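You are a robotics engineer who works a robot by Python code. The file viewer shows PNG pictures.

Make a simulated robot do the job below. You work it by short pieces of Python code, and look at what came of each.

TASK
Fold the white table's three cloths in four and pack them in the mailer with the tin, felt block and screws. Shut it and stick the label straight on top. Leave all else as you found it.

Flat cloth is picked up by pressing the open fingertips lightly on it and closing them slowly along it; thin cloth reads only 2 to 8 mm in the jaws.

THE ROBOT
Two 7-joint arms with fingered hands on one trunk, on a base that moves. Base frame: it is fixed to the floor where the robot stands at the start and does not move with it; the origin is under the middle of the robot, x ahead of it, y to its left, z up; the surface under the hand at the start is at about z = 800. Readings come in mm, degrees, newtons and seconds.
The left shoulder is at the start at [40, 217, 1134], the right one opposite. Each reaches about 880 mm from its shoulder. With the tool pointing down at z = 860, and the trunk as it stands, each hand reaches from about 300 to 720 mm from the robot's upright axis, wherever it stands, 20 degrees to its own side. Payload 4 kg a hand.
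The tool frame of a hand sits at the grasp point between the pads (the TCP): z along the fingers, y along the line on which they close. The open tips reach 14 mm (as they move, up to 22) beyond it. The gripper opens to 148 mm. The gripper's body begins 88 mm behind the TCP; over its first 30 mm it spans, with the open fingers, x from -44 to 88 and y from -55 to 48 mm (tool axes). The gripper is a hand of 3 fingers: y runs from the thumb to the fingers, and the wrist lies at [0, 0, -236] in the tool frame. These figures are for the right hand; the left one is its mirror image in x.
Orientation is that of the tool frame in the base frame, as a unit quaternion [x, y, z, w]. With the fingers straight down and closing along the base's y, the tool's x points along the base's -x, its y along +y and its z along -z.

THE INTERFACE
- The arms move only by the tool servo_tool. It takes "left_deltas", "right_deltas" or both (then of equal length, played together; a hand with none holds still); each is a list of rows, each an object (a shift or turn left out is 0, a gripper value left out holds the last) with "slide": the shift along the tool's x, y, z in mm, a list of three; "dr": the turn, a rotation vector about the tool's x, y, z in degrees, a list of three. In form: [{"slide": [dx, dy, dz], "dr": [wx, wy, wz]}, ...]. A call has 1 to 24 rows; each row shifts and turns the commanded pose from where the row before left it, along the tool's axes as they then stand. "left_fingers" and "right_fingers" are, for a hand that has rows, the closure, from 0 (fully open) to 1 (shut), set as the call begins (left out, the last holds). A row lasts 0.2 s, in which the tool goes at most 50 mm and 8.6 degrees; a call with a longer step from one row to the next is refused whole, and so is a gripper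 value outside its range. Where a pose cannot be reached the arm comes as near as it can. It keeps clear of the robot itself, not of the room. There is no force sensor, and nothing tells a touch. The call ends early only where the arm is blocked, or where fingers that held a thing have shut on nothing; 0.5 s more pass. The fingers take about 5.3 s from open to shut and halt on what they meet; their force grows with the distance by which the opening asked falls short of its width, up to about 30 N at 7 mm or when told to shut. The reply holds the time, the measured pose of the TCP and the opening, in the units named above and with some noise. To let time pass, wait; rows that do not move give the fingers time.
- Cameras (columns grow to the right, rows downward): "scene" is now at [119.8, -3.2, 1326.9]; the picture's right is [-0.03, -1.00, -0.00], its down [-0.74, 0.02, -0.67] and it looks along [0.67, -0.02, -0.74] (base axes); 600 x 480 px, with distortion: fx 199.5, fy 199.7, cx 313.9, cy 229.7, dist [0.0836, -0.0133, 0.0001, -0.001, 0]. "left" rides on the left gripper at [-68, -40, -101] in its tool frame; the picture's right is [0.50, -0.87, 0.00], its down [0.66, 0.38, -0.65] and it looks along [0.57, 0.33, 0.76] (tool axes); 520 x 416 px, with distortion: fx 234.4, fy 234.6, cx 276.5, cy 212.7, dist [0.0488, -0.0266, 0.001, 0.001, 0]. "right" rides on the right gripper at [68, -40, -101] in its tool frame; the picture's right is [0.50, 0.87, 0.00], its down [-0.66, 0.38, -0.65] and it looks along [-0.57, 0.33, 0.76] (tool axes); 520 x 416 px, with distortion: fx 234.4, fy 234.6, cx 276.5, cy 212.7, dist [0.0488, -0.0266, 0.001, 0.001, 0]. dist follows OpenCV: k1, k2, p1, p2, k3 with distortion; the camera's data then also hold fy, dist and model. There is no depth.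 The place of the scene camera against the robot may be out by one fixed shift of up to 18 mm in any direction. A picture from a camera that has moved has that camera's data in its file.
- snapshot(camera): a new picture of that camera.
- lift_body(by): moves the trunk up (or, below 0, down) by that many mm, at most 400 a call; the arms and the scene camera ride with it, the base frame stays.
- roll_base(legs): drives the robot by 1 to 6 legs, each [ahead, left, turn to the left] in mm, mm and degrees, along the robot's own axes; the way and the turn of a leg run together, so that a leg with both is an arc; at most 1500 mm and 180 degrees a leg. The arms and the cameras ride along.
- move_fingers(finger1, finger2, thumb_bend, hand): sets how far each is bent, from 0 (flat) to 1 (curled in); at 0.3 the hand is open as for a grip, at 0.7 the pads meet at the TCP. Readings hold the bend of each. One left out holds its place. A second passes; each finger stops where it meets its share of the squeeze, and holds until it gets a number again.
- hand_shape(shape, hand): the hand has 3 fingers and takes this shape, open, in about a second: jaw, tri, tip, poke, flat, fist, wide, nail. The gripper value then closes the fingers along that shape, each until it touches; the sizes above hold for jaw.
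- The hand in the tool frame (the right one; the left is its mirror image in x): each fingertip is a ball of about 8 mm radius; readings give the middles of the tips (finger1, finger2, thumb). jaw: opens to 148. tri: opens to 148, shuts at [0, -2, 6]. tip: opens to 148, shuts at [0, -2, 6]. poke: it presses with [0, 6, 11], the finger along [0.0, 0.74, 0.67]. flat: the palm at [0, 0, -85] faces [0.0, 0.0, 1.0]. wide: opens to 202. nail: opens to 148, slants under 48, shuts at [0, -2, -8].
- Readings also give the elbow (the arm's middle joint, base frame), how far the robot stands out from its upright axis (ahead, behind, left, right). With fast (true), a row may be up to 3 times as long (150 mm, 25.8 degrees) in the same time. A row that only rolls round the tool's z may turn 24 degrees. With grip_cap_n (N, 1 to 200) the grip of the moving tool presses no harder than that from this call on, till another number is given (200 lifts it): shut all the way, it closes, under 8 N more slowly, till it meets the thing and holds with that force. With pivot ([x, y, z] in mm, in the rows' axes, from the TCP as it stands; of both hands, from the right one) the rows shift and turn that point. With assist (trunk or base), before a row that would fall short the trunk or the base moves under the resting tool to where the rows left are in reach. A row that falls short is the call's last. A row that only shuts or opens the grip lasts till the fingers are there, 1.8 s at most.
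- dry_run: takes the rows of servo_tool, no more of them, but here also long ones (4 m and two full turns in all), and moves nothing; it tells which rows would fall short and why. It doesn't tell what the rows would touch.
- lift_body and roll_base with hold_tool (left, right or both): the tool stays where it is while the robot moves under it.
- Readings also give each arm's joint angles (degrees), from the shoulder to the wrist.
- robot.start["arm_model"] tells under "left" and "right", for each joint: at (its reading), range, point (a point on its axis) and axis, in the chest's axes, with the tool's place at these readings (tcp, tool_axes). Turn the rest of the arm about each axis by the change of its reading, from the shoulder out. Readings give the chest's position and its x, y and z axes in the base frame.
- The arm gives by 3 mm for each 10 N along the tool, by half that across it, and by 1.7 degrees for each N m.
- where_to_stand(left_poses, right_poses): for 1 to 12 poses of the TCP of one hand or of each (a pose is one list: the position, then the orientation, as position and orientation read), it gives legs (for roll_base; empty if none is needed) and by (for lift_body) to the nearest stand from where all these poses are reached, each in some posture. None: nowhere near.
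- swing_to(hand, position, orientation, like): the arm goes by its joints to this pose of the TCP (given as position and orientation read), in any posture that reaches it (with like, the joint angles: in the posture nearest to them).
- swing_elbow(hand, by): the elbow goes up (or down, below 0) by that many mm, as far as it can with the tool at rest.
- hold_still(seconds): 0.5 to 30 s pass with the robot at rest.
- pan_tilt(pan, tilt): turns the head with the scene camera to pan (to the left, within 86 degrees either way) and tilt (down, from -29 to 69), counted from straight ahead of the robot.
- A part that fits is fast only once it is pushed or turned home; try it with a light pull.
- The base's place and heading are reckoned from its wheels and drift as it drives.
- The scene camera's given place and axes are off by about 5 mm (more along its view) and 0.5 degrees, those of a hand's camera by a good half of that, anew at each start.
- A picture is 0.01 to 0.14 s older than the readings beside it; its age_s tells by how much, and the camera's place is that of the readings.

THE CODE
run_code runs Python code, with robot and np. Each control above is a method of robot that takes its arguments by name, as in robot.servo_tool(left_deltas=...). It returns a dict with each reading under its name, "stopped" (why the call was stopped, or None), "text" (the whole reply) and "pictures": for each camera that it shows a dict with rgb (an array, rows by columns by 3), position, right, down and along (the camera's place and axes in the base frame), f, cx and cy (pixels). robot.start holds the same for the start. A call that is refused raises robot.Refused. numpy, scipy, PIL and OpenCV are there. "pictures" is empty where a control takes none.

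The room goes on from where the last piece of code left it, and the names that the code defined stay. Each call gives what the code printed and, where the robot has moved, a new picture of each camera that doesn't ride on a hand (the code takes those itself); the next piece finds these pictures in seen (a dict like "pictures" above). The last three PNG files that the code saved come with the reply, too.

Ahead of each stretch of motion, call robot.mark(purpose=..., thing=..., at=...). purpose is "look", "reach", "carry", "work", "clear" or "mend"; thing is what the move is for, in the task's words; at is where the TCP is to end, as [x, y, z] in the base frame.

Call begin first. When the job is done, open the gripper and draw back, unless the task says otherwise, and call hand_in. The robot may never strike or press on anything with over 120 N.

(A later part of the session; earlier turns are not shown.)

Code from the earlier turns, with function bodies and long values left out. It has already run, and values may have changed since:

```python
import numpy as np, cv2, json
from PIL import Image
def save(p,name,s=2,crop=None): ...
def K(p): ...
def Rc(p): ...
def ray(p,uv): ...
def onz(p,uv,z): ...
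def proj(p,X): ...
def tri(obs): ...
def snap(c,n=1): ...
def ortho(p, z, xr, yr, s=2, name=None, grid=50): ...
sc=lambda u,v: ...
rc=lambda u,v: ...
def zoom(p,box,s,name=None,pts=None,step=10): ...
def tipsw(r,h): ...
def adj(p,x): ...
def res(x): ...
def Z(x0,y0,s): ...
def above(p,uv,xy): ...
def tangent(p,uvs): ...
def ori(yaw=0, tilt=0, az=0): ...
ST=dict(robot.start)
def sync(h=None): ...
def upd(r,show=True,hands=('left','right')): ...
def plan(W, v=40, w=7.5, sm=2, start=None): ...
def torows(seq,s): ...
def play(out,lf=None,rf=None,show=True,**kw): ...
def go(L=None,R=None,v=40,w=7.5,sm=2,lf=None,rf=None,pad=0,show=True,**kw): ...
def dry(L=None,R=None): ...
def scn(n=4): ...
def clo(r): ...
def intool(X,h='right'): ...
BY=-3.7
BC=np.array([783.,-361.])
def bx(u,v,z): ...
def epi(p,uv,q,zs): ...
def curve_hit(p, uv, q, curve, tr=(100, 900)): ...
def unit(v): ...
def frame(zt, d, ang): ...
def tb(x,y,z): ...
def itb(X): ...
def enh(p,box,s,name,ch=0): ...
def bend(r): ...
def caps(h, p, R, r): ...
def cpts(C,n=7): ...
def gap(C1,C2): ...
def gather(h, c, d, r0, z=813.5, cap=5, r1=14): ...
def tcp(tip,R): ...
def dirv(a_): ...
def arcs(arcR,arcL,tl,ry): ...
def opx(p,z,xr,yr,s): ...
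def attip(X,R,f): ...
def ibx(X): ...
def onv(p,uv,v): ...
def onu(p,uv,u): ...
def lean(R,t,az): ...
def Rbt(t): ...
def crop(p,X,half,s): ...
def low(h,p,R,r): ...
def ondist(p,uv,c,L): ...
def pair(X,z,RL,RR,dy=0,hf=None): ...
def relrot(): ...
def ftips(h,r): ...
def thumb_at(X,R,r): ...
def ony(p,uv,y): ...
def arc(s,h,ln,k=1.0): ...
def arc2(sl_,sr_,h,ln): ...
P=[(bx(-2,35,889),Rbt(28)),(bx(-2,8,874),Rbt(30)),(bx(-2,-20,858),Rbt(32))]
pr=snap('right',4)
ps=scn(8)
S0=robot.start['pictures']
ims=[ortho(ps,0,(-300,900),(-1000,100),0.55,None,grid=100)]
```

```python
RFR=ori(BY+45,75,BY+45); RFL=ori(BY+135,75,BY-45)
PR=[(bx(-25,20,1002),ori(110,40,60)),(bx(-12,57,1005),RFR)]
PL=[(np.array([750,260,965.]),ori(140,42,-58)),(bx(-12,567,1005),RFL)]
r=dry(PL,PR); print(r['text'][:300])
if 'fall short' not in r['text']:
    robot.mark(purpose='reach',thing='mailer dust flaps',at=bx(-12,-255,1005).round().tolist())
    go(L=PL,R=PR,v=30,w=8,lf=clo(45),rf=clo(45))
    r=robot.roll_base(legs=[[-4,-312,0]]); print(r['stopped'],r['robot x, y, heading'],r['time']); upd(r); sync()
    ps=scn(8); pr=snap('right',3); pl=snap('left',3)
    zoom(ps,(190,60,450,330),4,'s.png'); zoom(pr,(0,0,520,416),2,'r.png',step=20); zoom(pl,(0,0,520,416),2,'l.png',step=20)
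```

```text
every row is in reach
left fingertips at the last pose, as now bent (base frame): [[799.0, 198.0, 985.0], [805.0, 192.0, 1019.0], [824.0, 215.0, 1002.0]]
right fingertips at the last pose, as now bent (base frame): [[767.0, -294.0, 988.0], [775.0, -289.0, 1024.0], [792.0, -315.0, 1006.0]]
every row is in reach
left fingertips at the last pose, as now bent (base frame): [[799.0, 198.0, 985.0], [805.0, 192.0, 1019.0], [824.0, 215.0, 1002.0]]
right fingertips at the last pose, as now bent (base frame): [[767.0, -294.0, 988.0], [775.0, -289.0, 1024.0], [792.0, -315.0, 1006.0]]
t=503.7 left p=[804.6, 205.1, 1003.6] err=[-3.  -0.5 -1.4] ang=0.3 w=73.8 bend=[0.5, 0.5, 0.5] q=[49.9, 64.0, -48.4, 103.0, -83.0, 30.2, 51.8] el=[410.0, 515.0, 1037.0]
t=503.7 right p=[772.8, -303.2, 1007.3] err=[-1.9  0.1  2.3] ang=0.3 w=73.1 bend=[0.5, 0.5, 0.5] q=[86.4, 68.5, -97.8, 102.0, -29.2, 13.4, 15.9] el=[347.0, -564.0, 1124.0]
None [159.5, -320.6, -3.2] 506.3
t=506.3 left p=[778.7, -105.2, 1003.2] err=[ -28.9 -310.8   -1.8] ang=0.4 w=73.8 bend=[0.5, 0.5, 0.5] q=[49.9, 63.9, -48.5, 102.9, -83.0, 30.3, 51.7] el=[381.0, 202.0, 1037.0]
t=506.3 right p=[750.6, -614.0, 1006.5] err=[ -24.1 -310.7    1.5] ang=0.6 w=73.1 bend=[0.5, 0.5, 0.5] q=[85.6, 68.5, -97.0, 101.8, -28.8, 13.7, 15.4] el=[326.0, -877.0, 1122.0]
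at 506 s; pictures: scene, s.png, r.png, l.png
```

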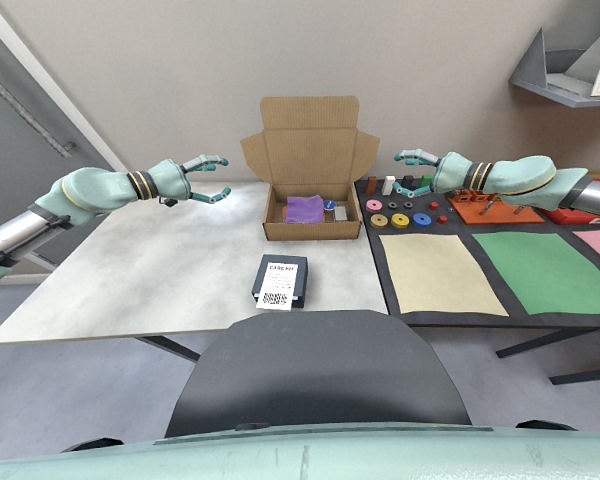

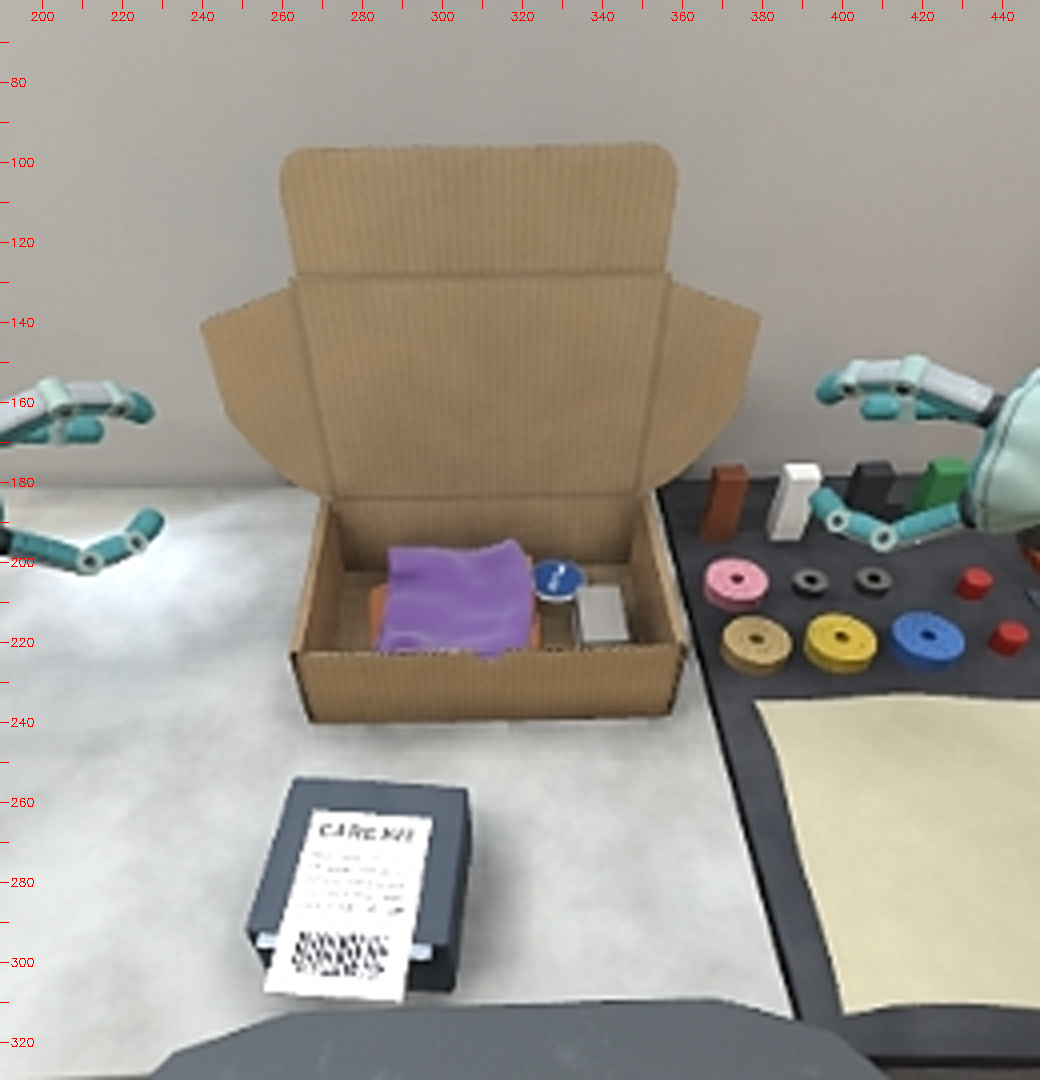

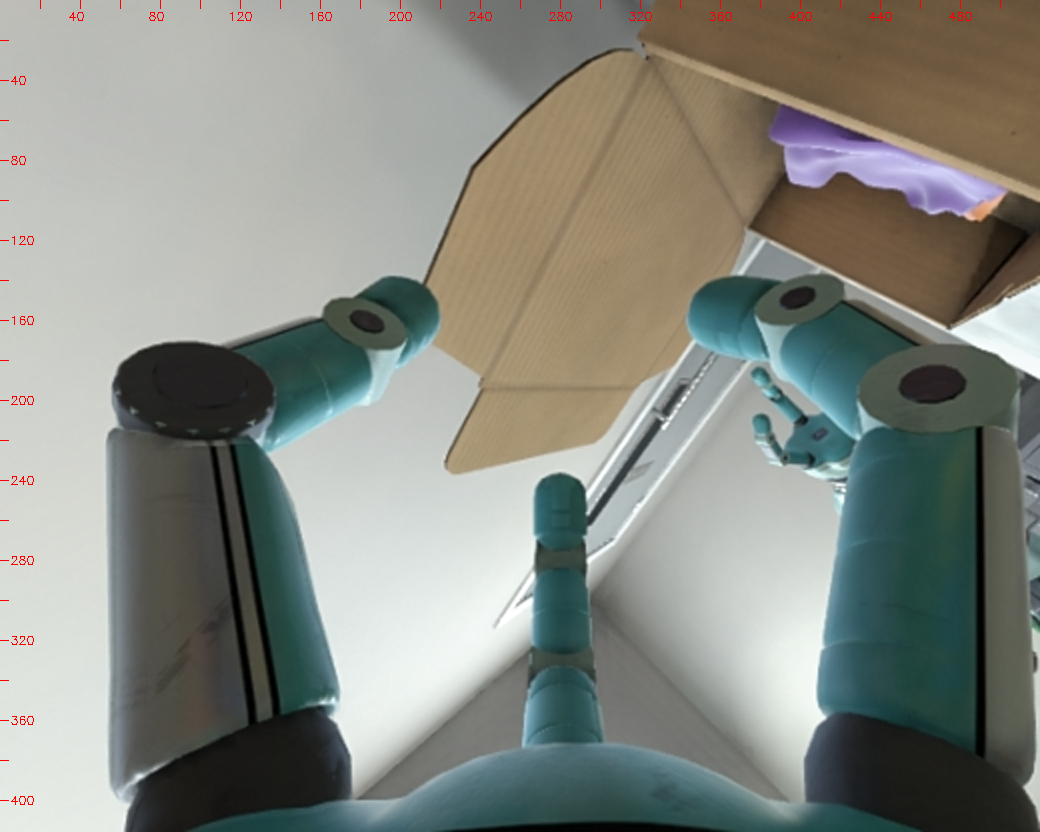

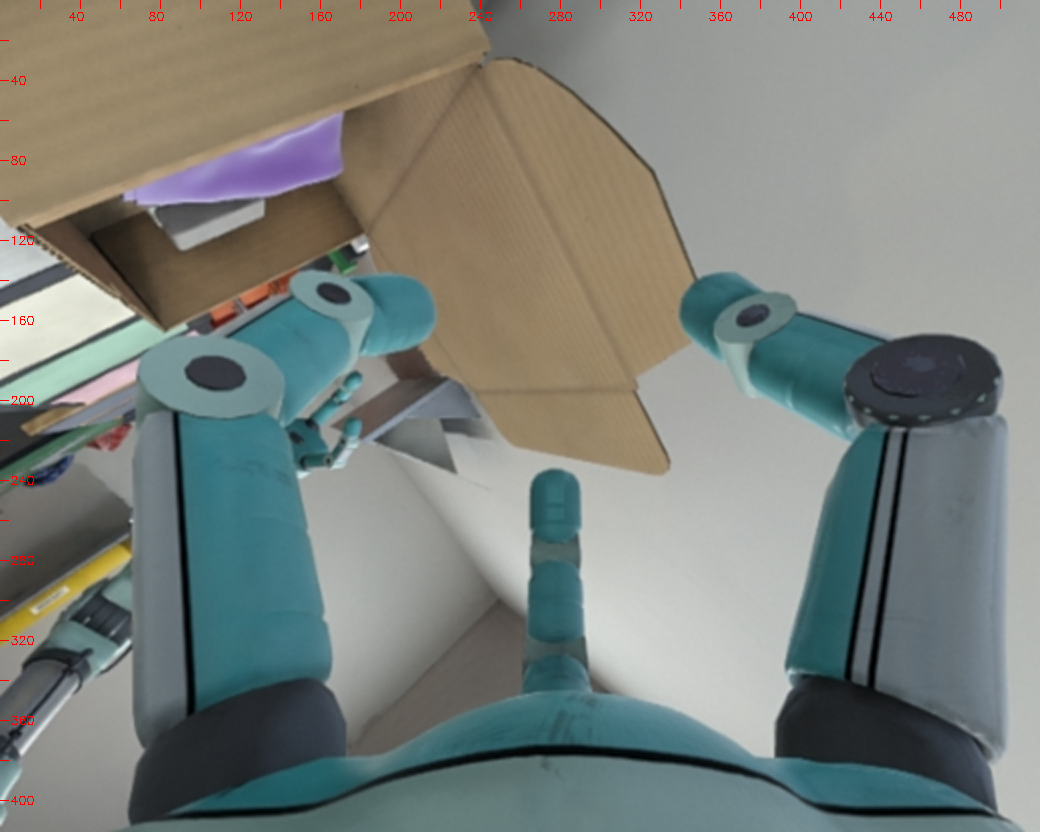

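```python
ps=scn(12); pr=snap('right',6); pl=snap('left',6)
zoom(ps,(230,85,390,250),7,'s.png'); zoom(pr,(200,0,520,250),4,'r.png',step=10); zoom(pl,(0,0,360,250),3,'l.png',step=10)
```

```text
at 506 s; pictures: s.png, r.png, l.png
```

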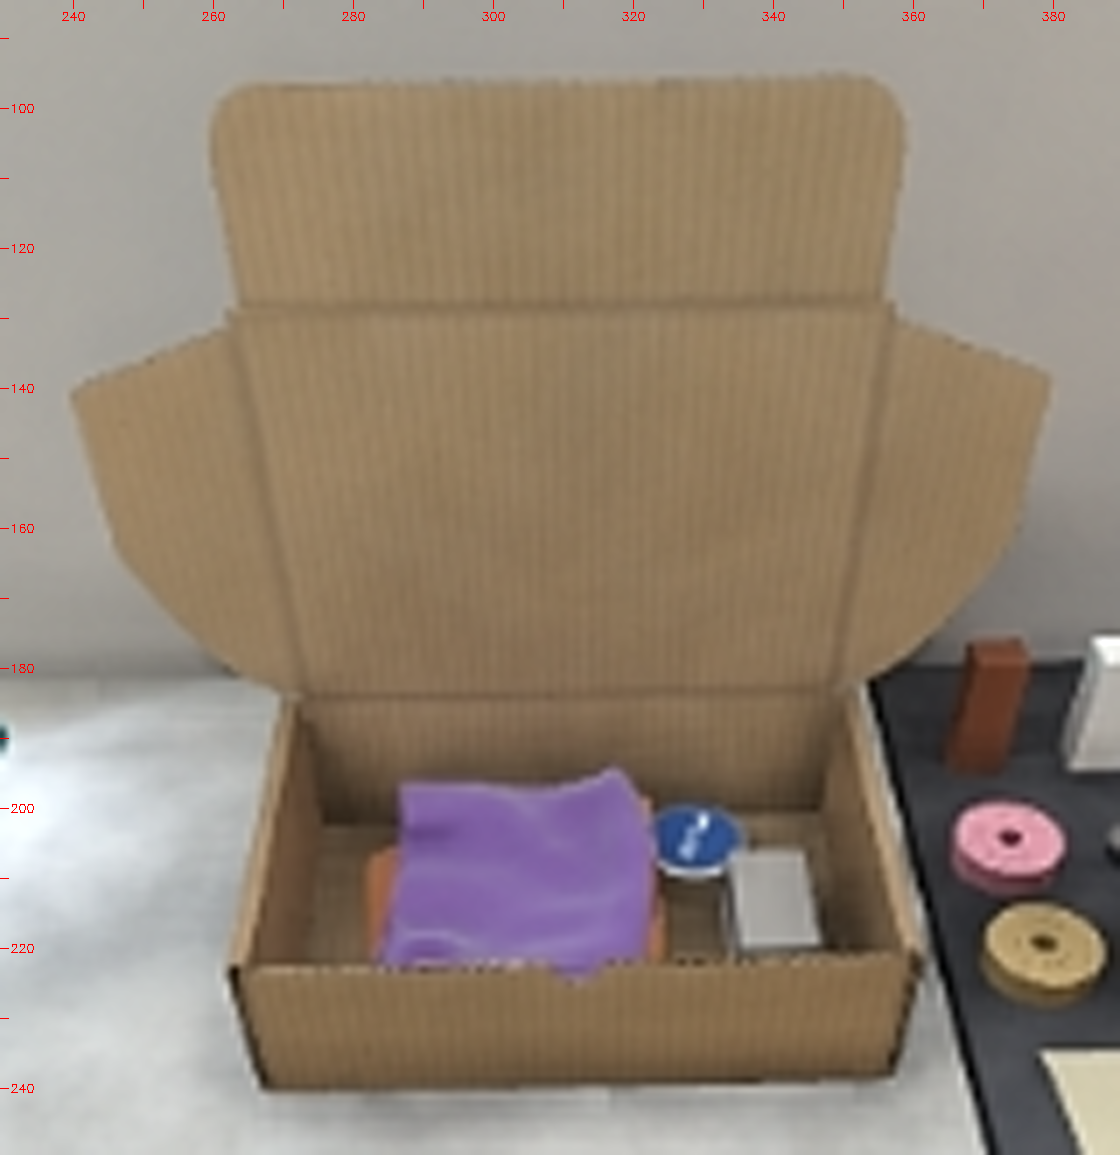

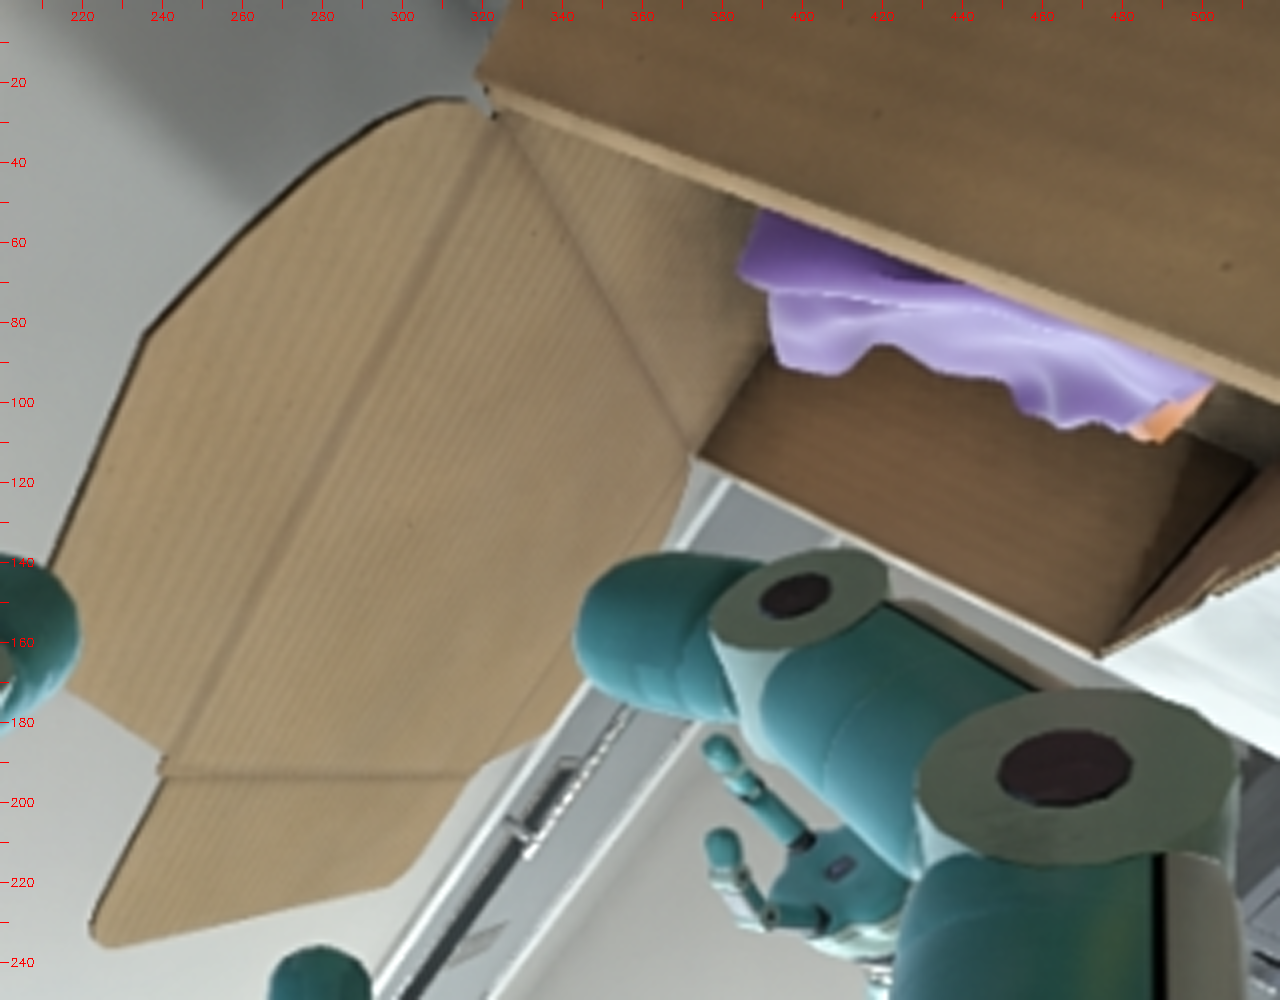

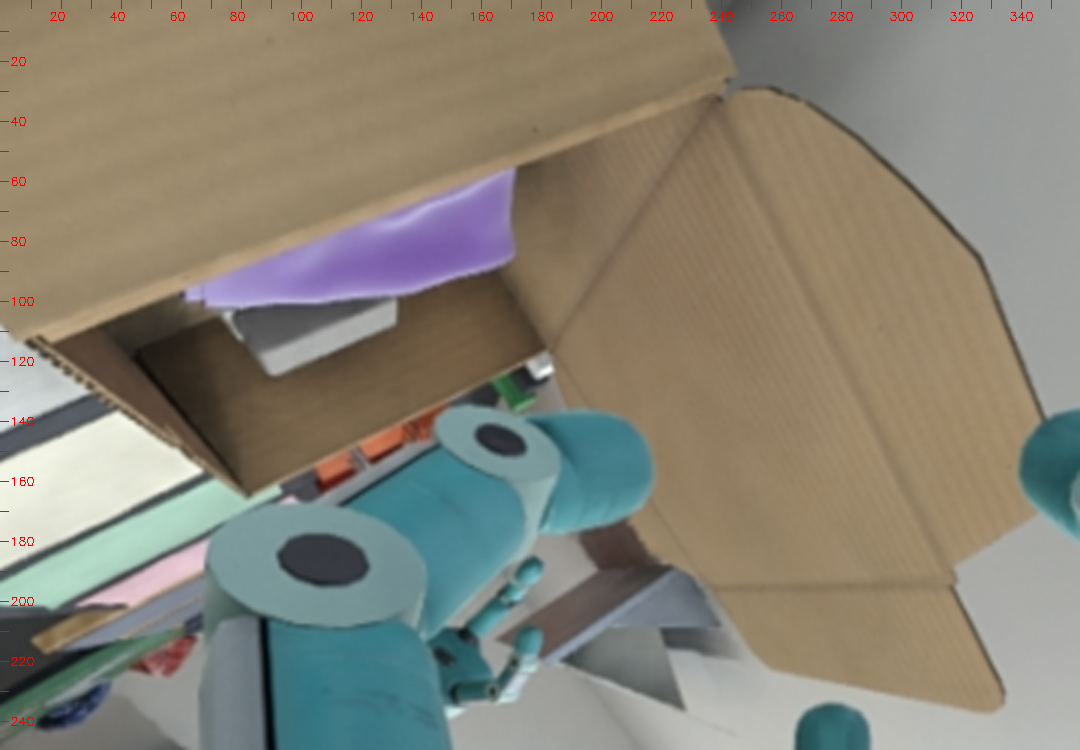

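```python
obs={
'hingeL':[(ps,(272.5,184)),(pr,(372,112)),(pl,(239,33))],
'hingeR':[(ps,(349,182.7)),(pr,(324,29)),(pl,(184,116))],
'creaseL':[(ps,(263.7,128.7)),(pr,(317.5,193.5)),(pl,(317,194.5))],
'creaseR':[(ps,(356,127.3)),(pr,(241,193.5)),(pl,(236,195.5))],
'flapL_low':[(ps,(246,163)),(pl,(327.5,87))],
'flapR_low':[(ps,(375,160)),(pr,(235.5,83))],
'frontL_in':[(ps,(265.5,222.5)),(pr,(474,163)),(pl,(14,112.5))],
'frontR_in':[(ps,(358,221)),(pl,(82,164.5))],
'topL':[(ps,(261.3,99)),(pl,(333,235)),(pr,(299.5,218.5))],
'topR':[(ps,(357,97.5)),(pr,(223.5,235)),(pl,(254,220))],
'purple_apex':[(ps,(317.5,194.3)),(pr,(384,67))],
}
G={}
for k,o in obs.items():
    X,e=tri(o); G[k]=X; print(k,X,ibx(X).round(1),e)
for k,uv,ref in [('flapL_top',(239.5,141),'flapL_low'),('flapR_top',(379.7,138.3),'flapR_low')]:
    print(k,ibx(onu(ps,uv,np.ravel(ibx(G[ref]))[0])))
print(ibx(onz(ps,[(267,240.2),(357.5,238.5)],800)))
print(BC,BY)
```

```text
hingeL [ 885.1 -227.5  885.4] [[ 93.3 139.8 885.4]] [[0.1, 0.3], [-1.7, 1.4], [-1.9, -2.7]]
hingeR [ 866.3 -502.1  886.4] [[  92.2 -135.4  886.4]] [[-0.3, 0.3], [-3.8, 2.3], [-1.5, -0.5]]
creaseL [ 884.5 -231.3 1073.9] [[  92.9  136.  1073.9]] [[-0.7, -0.2], [-0.6, 0.1], [-1.6, -0.7]]
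creaseR [ 866.8 -496.9 1074.2] [[  92.4 -130.2 1074.2]] [[-0.2, 0.1], [-0.6, 0.3], [-0.2, -0.0]]
flapL_low [ 891.2 -154.5  968.6] [[ 94.6 213.1 968.6]] [[-0.2, -0.4], [-1.3, -0.9]]
flapR_low [ 863.3 -576.1  968. ] [[  94.  -209.5  968. ]] [[-0.5, 1.1], [-3.7, 2.5]]
frontL_in [ 694.8 -215.1  884. ] [[-97.4 139.9 884. ]] [[0.2, 0.3], [-2.0, -0.4], [-3.8, 1.2]]
frontR_in [ 677.  -491.5  885.3] [[ -97.4 -137.1  885.3]] [[0.0, -0.4], [-0.9, -0.2]]
topL [ 884.3 -240.2 1143.7] [[  93.3  127.1 1143.7]] [[-0.5, 0.2], [-0.7, 0.0], [-0.5, -0.0]]
topR [ 868.3 -488.  1144.6] [[  93.3 -121.2 1144.6]] [[-0.2, 0.5], [-0.6, -0.4], [0.0, 0.6]]
purple_apex [ 843.2 -386.2  859.6] [[ 61.7 -21.3 859.6]] [[0.0, 0.6], [-1.8, 1.0]]
flapL_top [[-724.   528.2 1037.7]]
flapR_top [[-697.5  108.4 1041. ]]
[[ -96.2  150.9  800. ]
 [ -97.1 -149.2  800. ]]
[ 783. -361.] -3.7
at 506 s; pictures: none, as the robot has not moved
```

```python
V0=2.0
OFF={'left':np.array([2.5,0.3,1.5]),'right':np.array([1.8,0,-2.2])}
def hook(s,phi,z=987,rad=61,gap_=10.5,r=45,R=None):
    a=np.radians(phi); u=94-rad*np.sin(a)+gap_*np.cos(a); v=V0+s*(134+rad*np.cos(a)+gap_*np.sin(a))
    R=R or (RFL if s>0 else RFR)
    return (thumb_at(bx(u,v,z),R,r)+OFF['left' if s>0 else 'right'],R)
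def th(s,u,v,z,r=45,R=None):
    R=R or (RFL if s>0 else RFR)
    return (thumb_at(bx(u,V0+s*v,z),R,r)+OFF['left' if s>0 else 'right'],R)
PL=[th(1,80,240,992),th(1,108,228,987),hook(1,0,gap_=14)]
PR=[th(-1,80,240,992),th(-1,108,228,987),hook(-1,0,gap_=14)]
r=dry(PL+[hook(1,a) for a in (30,60,90,120)],PR+[hook(-1,a) for a in (30,60,90,120)]); print(r['text'][:200])
if 'fall short' not in r['text']:
    robot.mark(purpose='reach',thing='mailer dust flaps',at=PL[-1][0].round().tolist())
    go(L=PL,R=PR,v=[20,14,10]); print(ibx(tipsw(ST,'left')),ibx(tipsw(ST,'right')))
    robot.mark(purpose='work',thing='mailer left dust flap',at=hook(1,60)[0].round().tolist())
    go(L=[hook(1,a) for a in (5,20,35,50,62)],v=9); print(ibx(tipsw(ST,'left')))
    ps=scn(6); pr=snap('right',2); pl=snap('left',2)
    zoom(ps,(210,85,410,250),5,'s.png',pts=proj(ps,np.array([G[k] for k in G]))); zoom(pr,(0,0,520,416),2,'r.png',step=20,pts=proj(pr,np.array([G[k] for k in G]))); zoom(pl,(0,0,520,416),2,'l.png',step=20)
```

```text
every row is in reach
left fingertips at the last pose, as now bent (base frame): [[772.0, -284.0, 951.0], [784.0, -299.0, 1027.0], [829.0, -247.0, 989.0]]
right fingertips at the last pose, as now bent (base frame): [[762.0, -429.0, 948.0], [777.0, -415.0, 1023.0], [814.0, -472.0, 985.0]]
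every row is in reach
left fingertips at the last pose, as now bent (base frame): [[772.0, -284.0, 951.0], [784.0, -299.0, 1027.0], [829.0, -247.0, 989.0]]
right fingertips at the last pose, as now be
t=509.2 left p=[868.3, -195.2, 990.3] err=[-0.1  1.2  0.2] ang=0.4 w=73.8 bend=[0.5, 0.5, 0.5] q=[60.4, 44.7, -55.8, 86.0, -93.9, 31.6, 55.4] el=[474.1, 117.0, 1016.0]
t=509.2 right p=[846.1, -529.2, 986.8] err=[0.  1.4 0.4] ang=0.3 w=73.5 bend=[0.5, 0.5, 0.5] q=[85.5, 48.9, -98.9, 86.7, -27.0, 7.8, 18.8] el=[431.0, -810.0, 1113.0]
[[  56.2  158.   950.7]
 [  69.2  143.8 1026.3]
 [ 110.1  198.8  988.6]] [[  55.2 -151.4  947.5]
 [  69.  -137.1 1022.9]
 [ 109.4 -191.1  985.1]]
t=511.6 left p=[804.5, -214.4, 989.6] err=[ 0.4  1.  -0.5] ang=0.4 w=73.5 bend=[0.5, 0.5, 0.51] q=[55.7, 50.0, -55.6, 103.5, -117.1, 29.7, 82.5] el=[446.0, 144.0, 1009.0]
[[  -6.2  134.7  950. ]
 [   6.8  120.5 1025.6]
 [  47.7  175.5  987.9]]
at 512 s; pictures: scene, s.png, r.png, l.png
```

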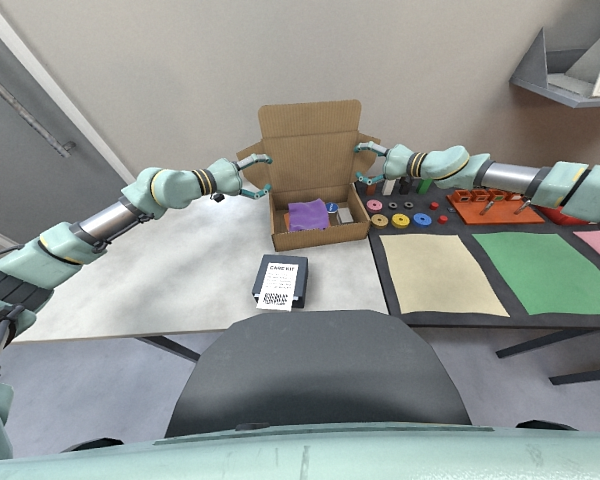

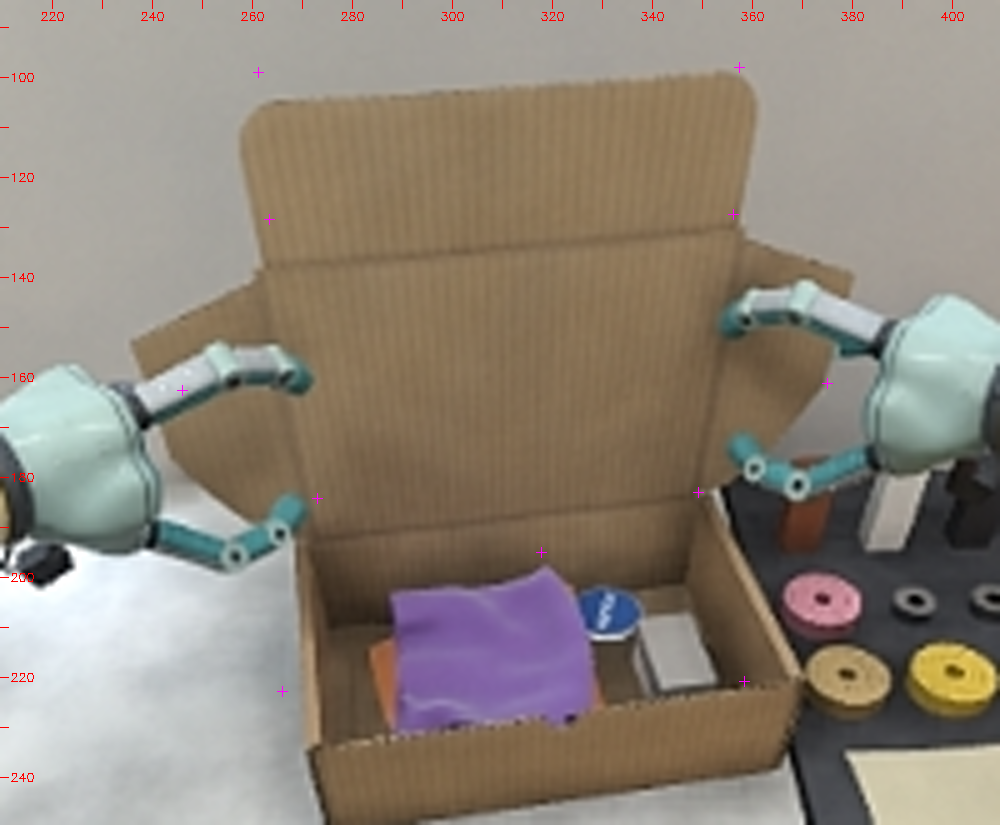

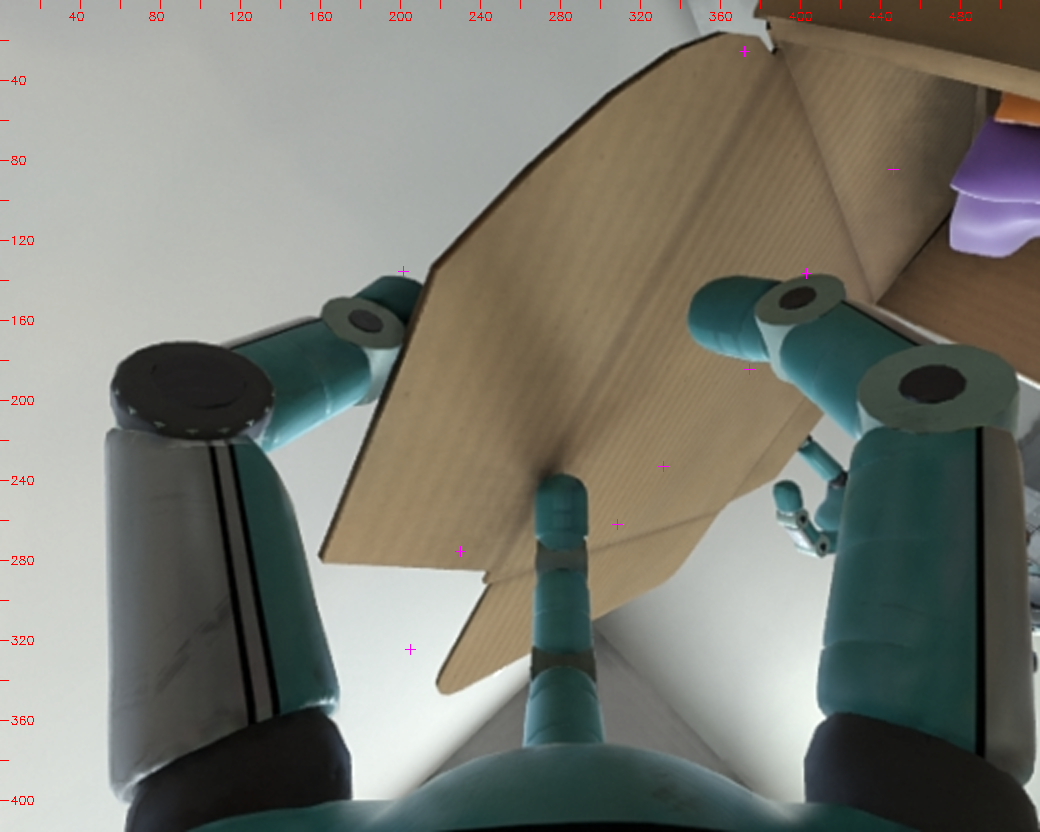

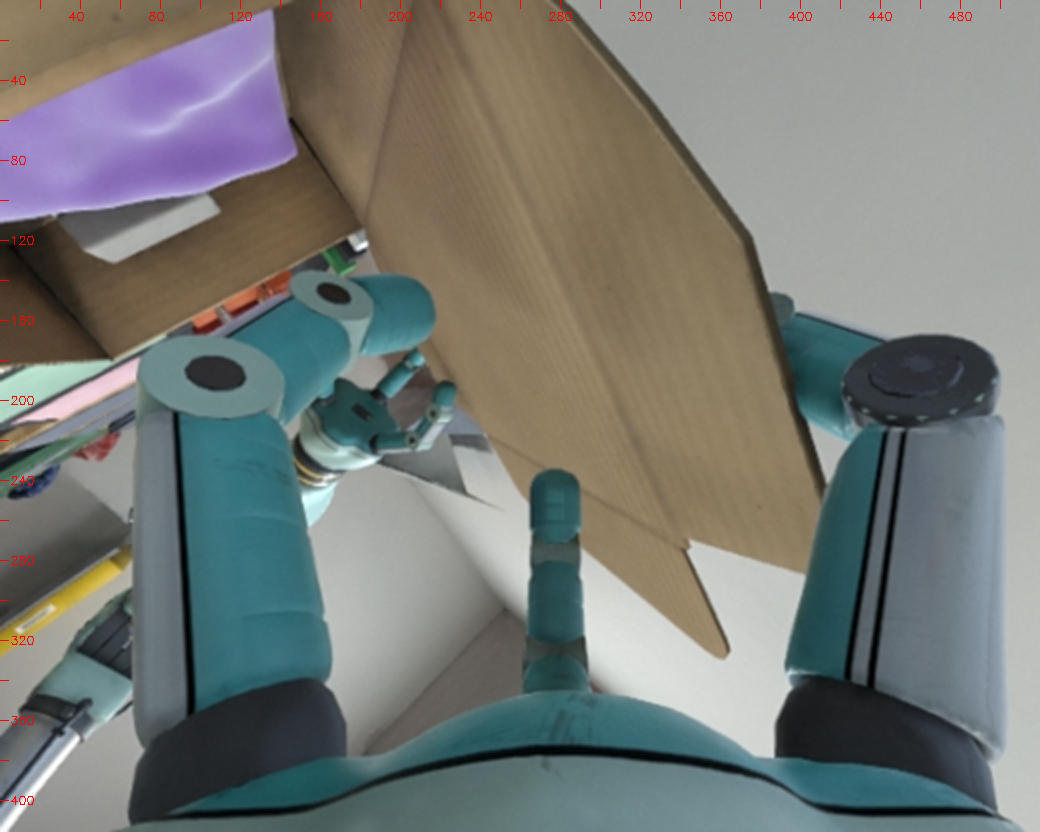

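```python
ps=scn(10); pr=snap('right',3); pl=snap('left',3)
zoom(ps,(230,90,390,255),7,'s.png'); ortho(ps,800,(620,900),(-600,-160),2.5,'o.png',grid=20)
```

```text
at 512 s; pictures: s.png, o.png
```

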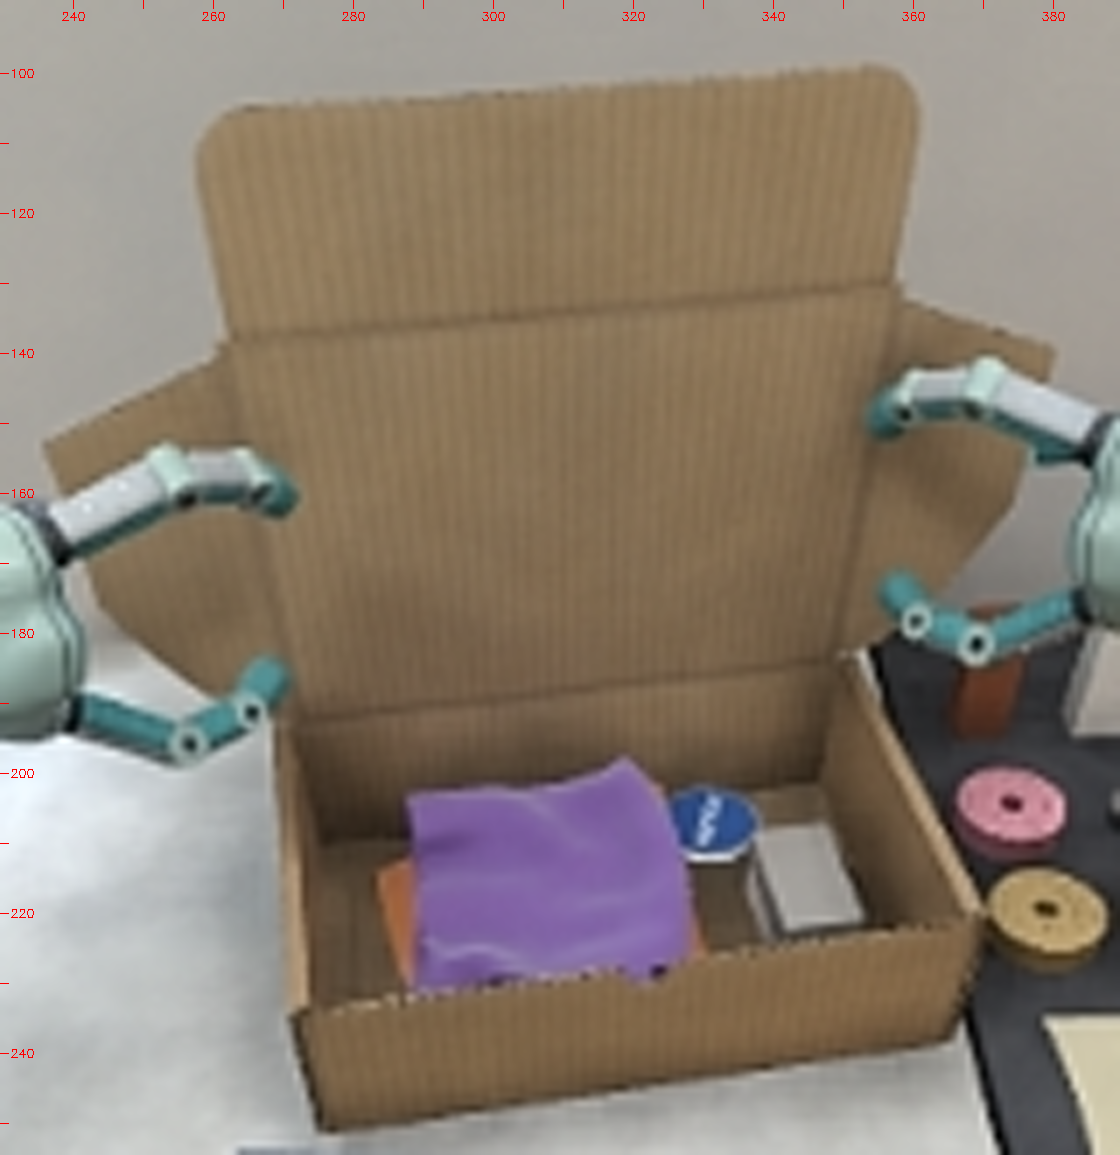

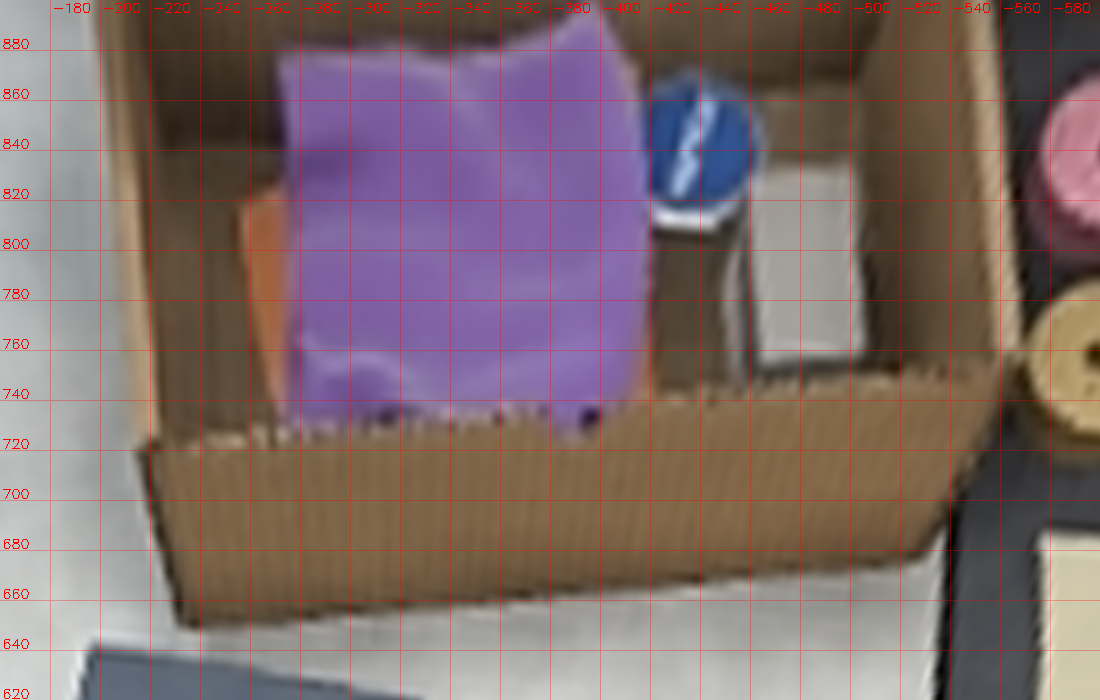

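```python
from scipy.optimize import least_squares
def mw(m,u,v,z):
    a=np.radians(m[2]); return np.array([m[0]+u*np.cos(a)-v*np.sin(a),m[1]+u*np.sin(a)+v*np.cos(a),z])
def imw(m,X):
    a=np.radians(m[2]); X=np.atleast_2d(X); d=X[:,:2]-m[:2]; return np.squeeze(np.c_[d[:,0]*np.cos(a)+d[:,1]*np.sin(a),-d[:,0]*np.sin(a)+d[:,1]*np.cos(a),X[:,2]])
def lidp(m,s,v,n=0,th_=None):
    t=np.radians(m[3] if th_ is None else th_); return mw(m,93-s*np.cos(t)-n*np.sin(t),v,886+s*np.sin(t)-n*np.cos(t))
def dflap(m,sd,s,d):
    f=np.radians(m[4] if sd>0 else m[5]); return lidp(m,s,sd*(134+d*np.cos(f)),d*np.sin(f))
def fflap(m,v,d,o=0):
    f=np.radians(m[6]); return lidp(m,188+d*np.cos(f)+o*np.sin(f),v,d*np.sin(f)-o*np.cos(f))
def mpts(m):
    D={}
    for k,sd in (('L',1),('R',-1)):
        D['fb'+k]=mw(m,-97,sd*150,800); D['fr'+k]=mw(m,-97.4,sd*138.5,884.5); D['hinge'+k]=mw(m,93,sd*137.5,886)
        D['crease'+k]=lidp(m,188,sd*133); D['low'+k]=dflap(m,sd,82.5,77.5); D['top'+k]=dflap(m,sd,153.5,77.5); D['ff'+k]=fflap(m,sd*124,70)
    return D
def mlines(m):
    L=[[mw(m,-97,150,800),mw(m,-97,-150,800),mw(m,-97,-148,884.5),mw(m,-97,148,884.5),mw(m,-97,150,800)],[mw(m,-97,138.5,884.5),mw(m,93,138.5,885),mw(m,93,-138.5,885),mw(m,-97,-138.5,884.5)],
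       [lidp(m,0,134),lidp(m,188,134),lidp(m,188,-134),lidp(m,0,-134)],[fflap(m,132,0),fflap(m,130,64),fflap(m,119,75),fflap(m,-119,75),fflap(m,-130,64),fflap(m,-132,0)]]
    for sd in (1,-1): L.append([dflap(m,sd,s,d) for s,d in [(4,0),(10,17),(22,33),(50,57),(82.5,77.5),(153.5,77.5),(182,0)]])
    return L
def mdraw(p,m,box,s,name=None,step=10):
    im=zoom(p,box,s,None,step=step).copy()
    for l in mlines(m):
        l=np.array(l); Q=np.vstack([l[i]+(l[i+1]-l[i])*t for i in range(len(l)-1) for t in np.linspace(0,1,12)])
        ok=(Q-np.array(p['position']))@np.array(p['along'])>0.45*np.linalg.norm(Q-np.array(p['position']),axis=1)
        if ok.any():
            for u,v in proj(p,Q[ok]): cv2.circle(im,(int(round((u-box[0]+0.5)*s-0.5)),int(round((v-box[1]+0.5)*s-0.5))),1,(255,0,255),-1)
    if name: Image.fromarray(im).save(name)
    return im
def mfit(m0,picks,w=(.01,.01,.01,.01,.01,.01,.01)):
    def res(m):
        D=mpts(m); return np.concatenate([np.ravel(proj(p,D[k][None]))-np.array(uv) for p,k,uv in picks]+[(m-m0)*np.array(w)])
    s=least_squares(res,np.array(m0,float),loss='soft_l1'); print('fit',s.x.round(1),'rms',np.sqrt(np.mean(s.fun[:-7]**2)).round(2)); return s.x
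M=np.array([760,-370,5,88,5,0,0.])
picks=[(ps,'fbL',(274.8,251.5)),(ps,'fbR',(365.5,238.2)),(ps,'frL',(274,234)),(ps,'hingeL',(272,192.5)),(ps,'hingeR',(349,184)),(ps,'creaseL',(262.3,137.3)),(ps,'creaseR',(357.5,130.2)),(ps,'topL',(235.5,153)),(ps,'lowL',(243.7,176)),(ps,'topR',(380.5,139.5)),(ps,'lowR',(375,161)),(ps,'ffL',(259.5,107.5)),(ps,'ffR',(359,101)),
(pr,'lowR',(216,133)),(pr,'topR',(160,280)),(pr,'hingeR',(388,26)),(pr,'creaseR',(244,291)),(pr,'hingeL',(437,150)),(pr,'ffR',(220,345)),(pl,'lowL',(375,118)),(pl,'creaseL',(343,274)),(pl,'ffL',(364,327)),(pl,'hingeR',(184,115))]
M=mfit(M,picks)
print(imw(M,tipsw(ST,'left')),imw(M,tipsw(ST,'right')))
mdraw(ps,M,(230,90,390,255),6,'s.png'); mdraw(pr,M,(0,0,520,416),2,'r.png',20); mdraw(pl,M,(0,0,520,416),2,'l.png',20)
```

```text
fit [ 754.9 -369.2    4.3   87.2    5.4    1.3    0. ] rms 2.39
[[  41.3  140.3  950. ]
 [  52.1  124.4 1025.6]
 [ 100.3  173.2  987.9]] [[  62.3 -152.1  947.6]
 [  78.2 -138.9 1022.6]
 [ 110.6 -198.8  985.2]]
at 512 s; pictures: s.png, r.png, l.png
```

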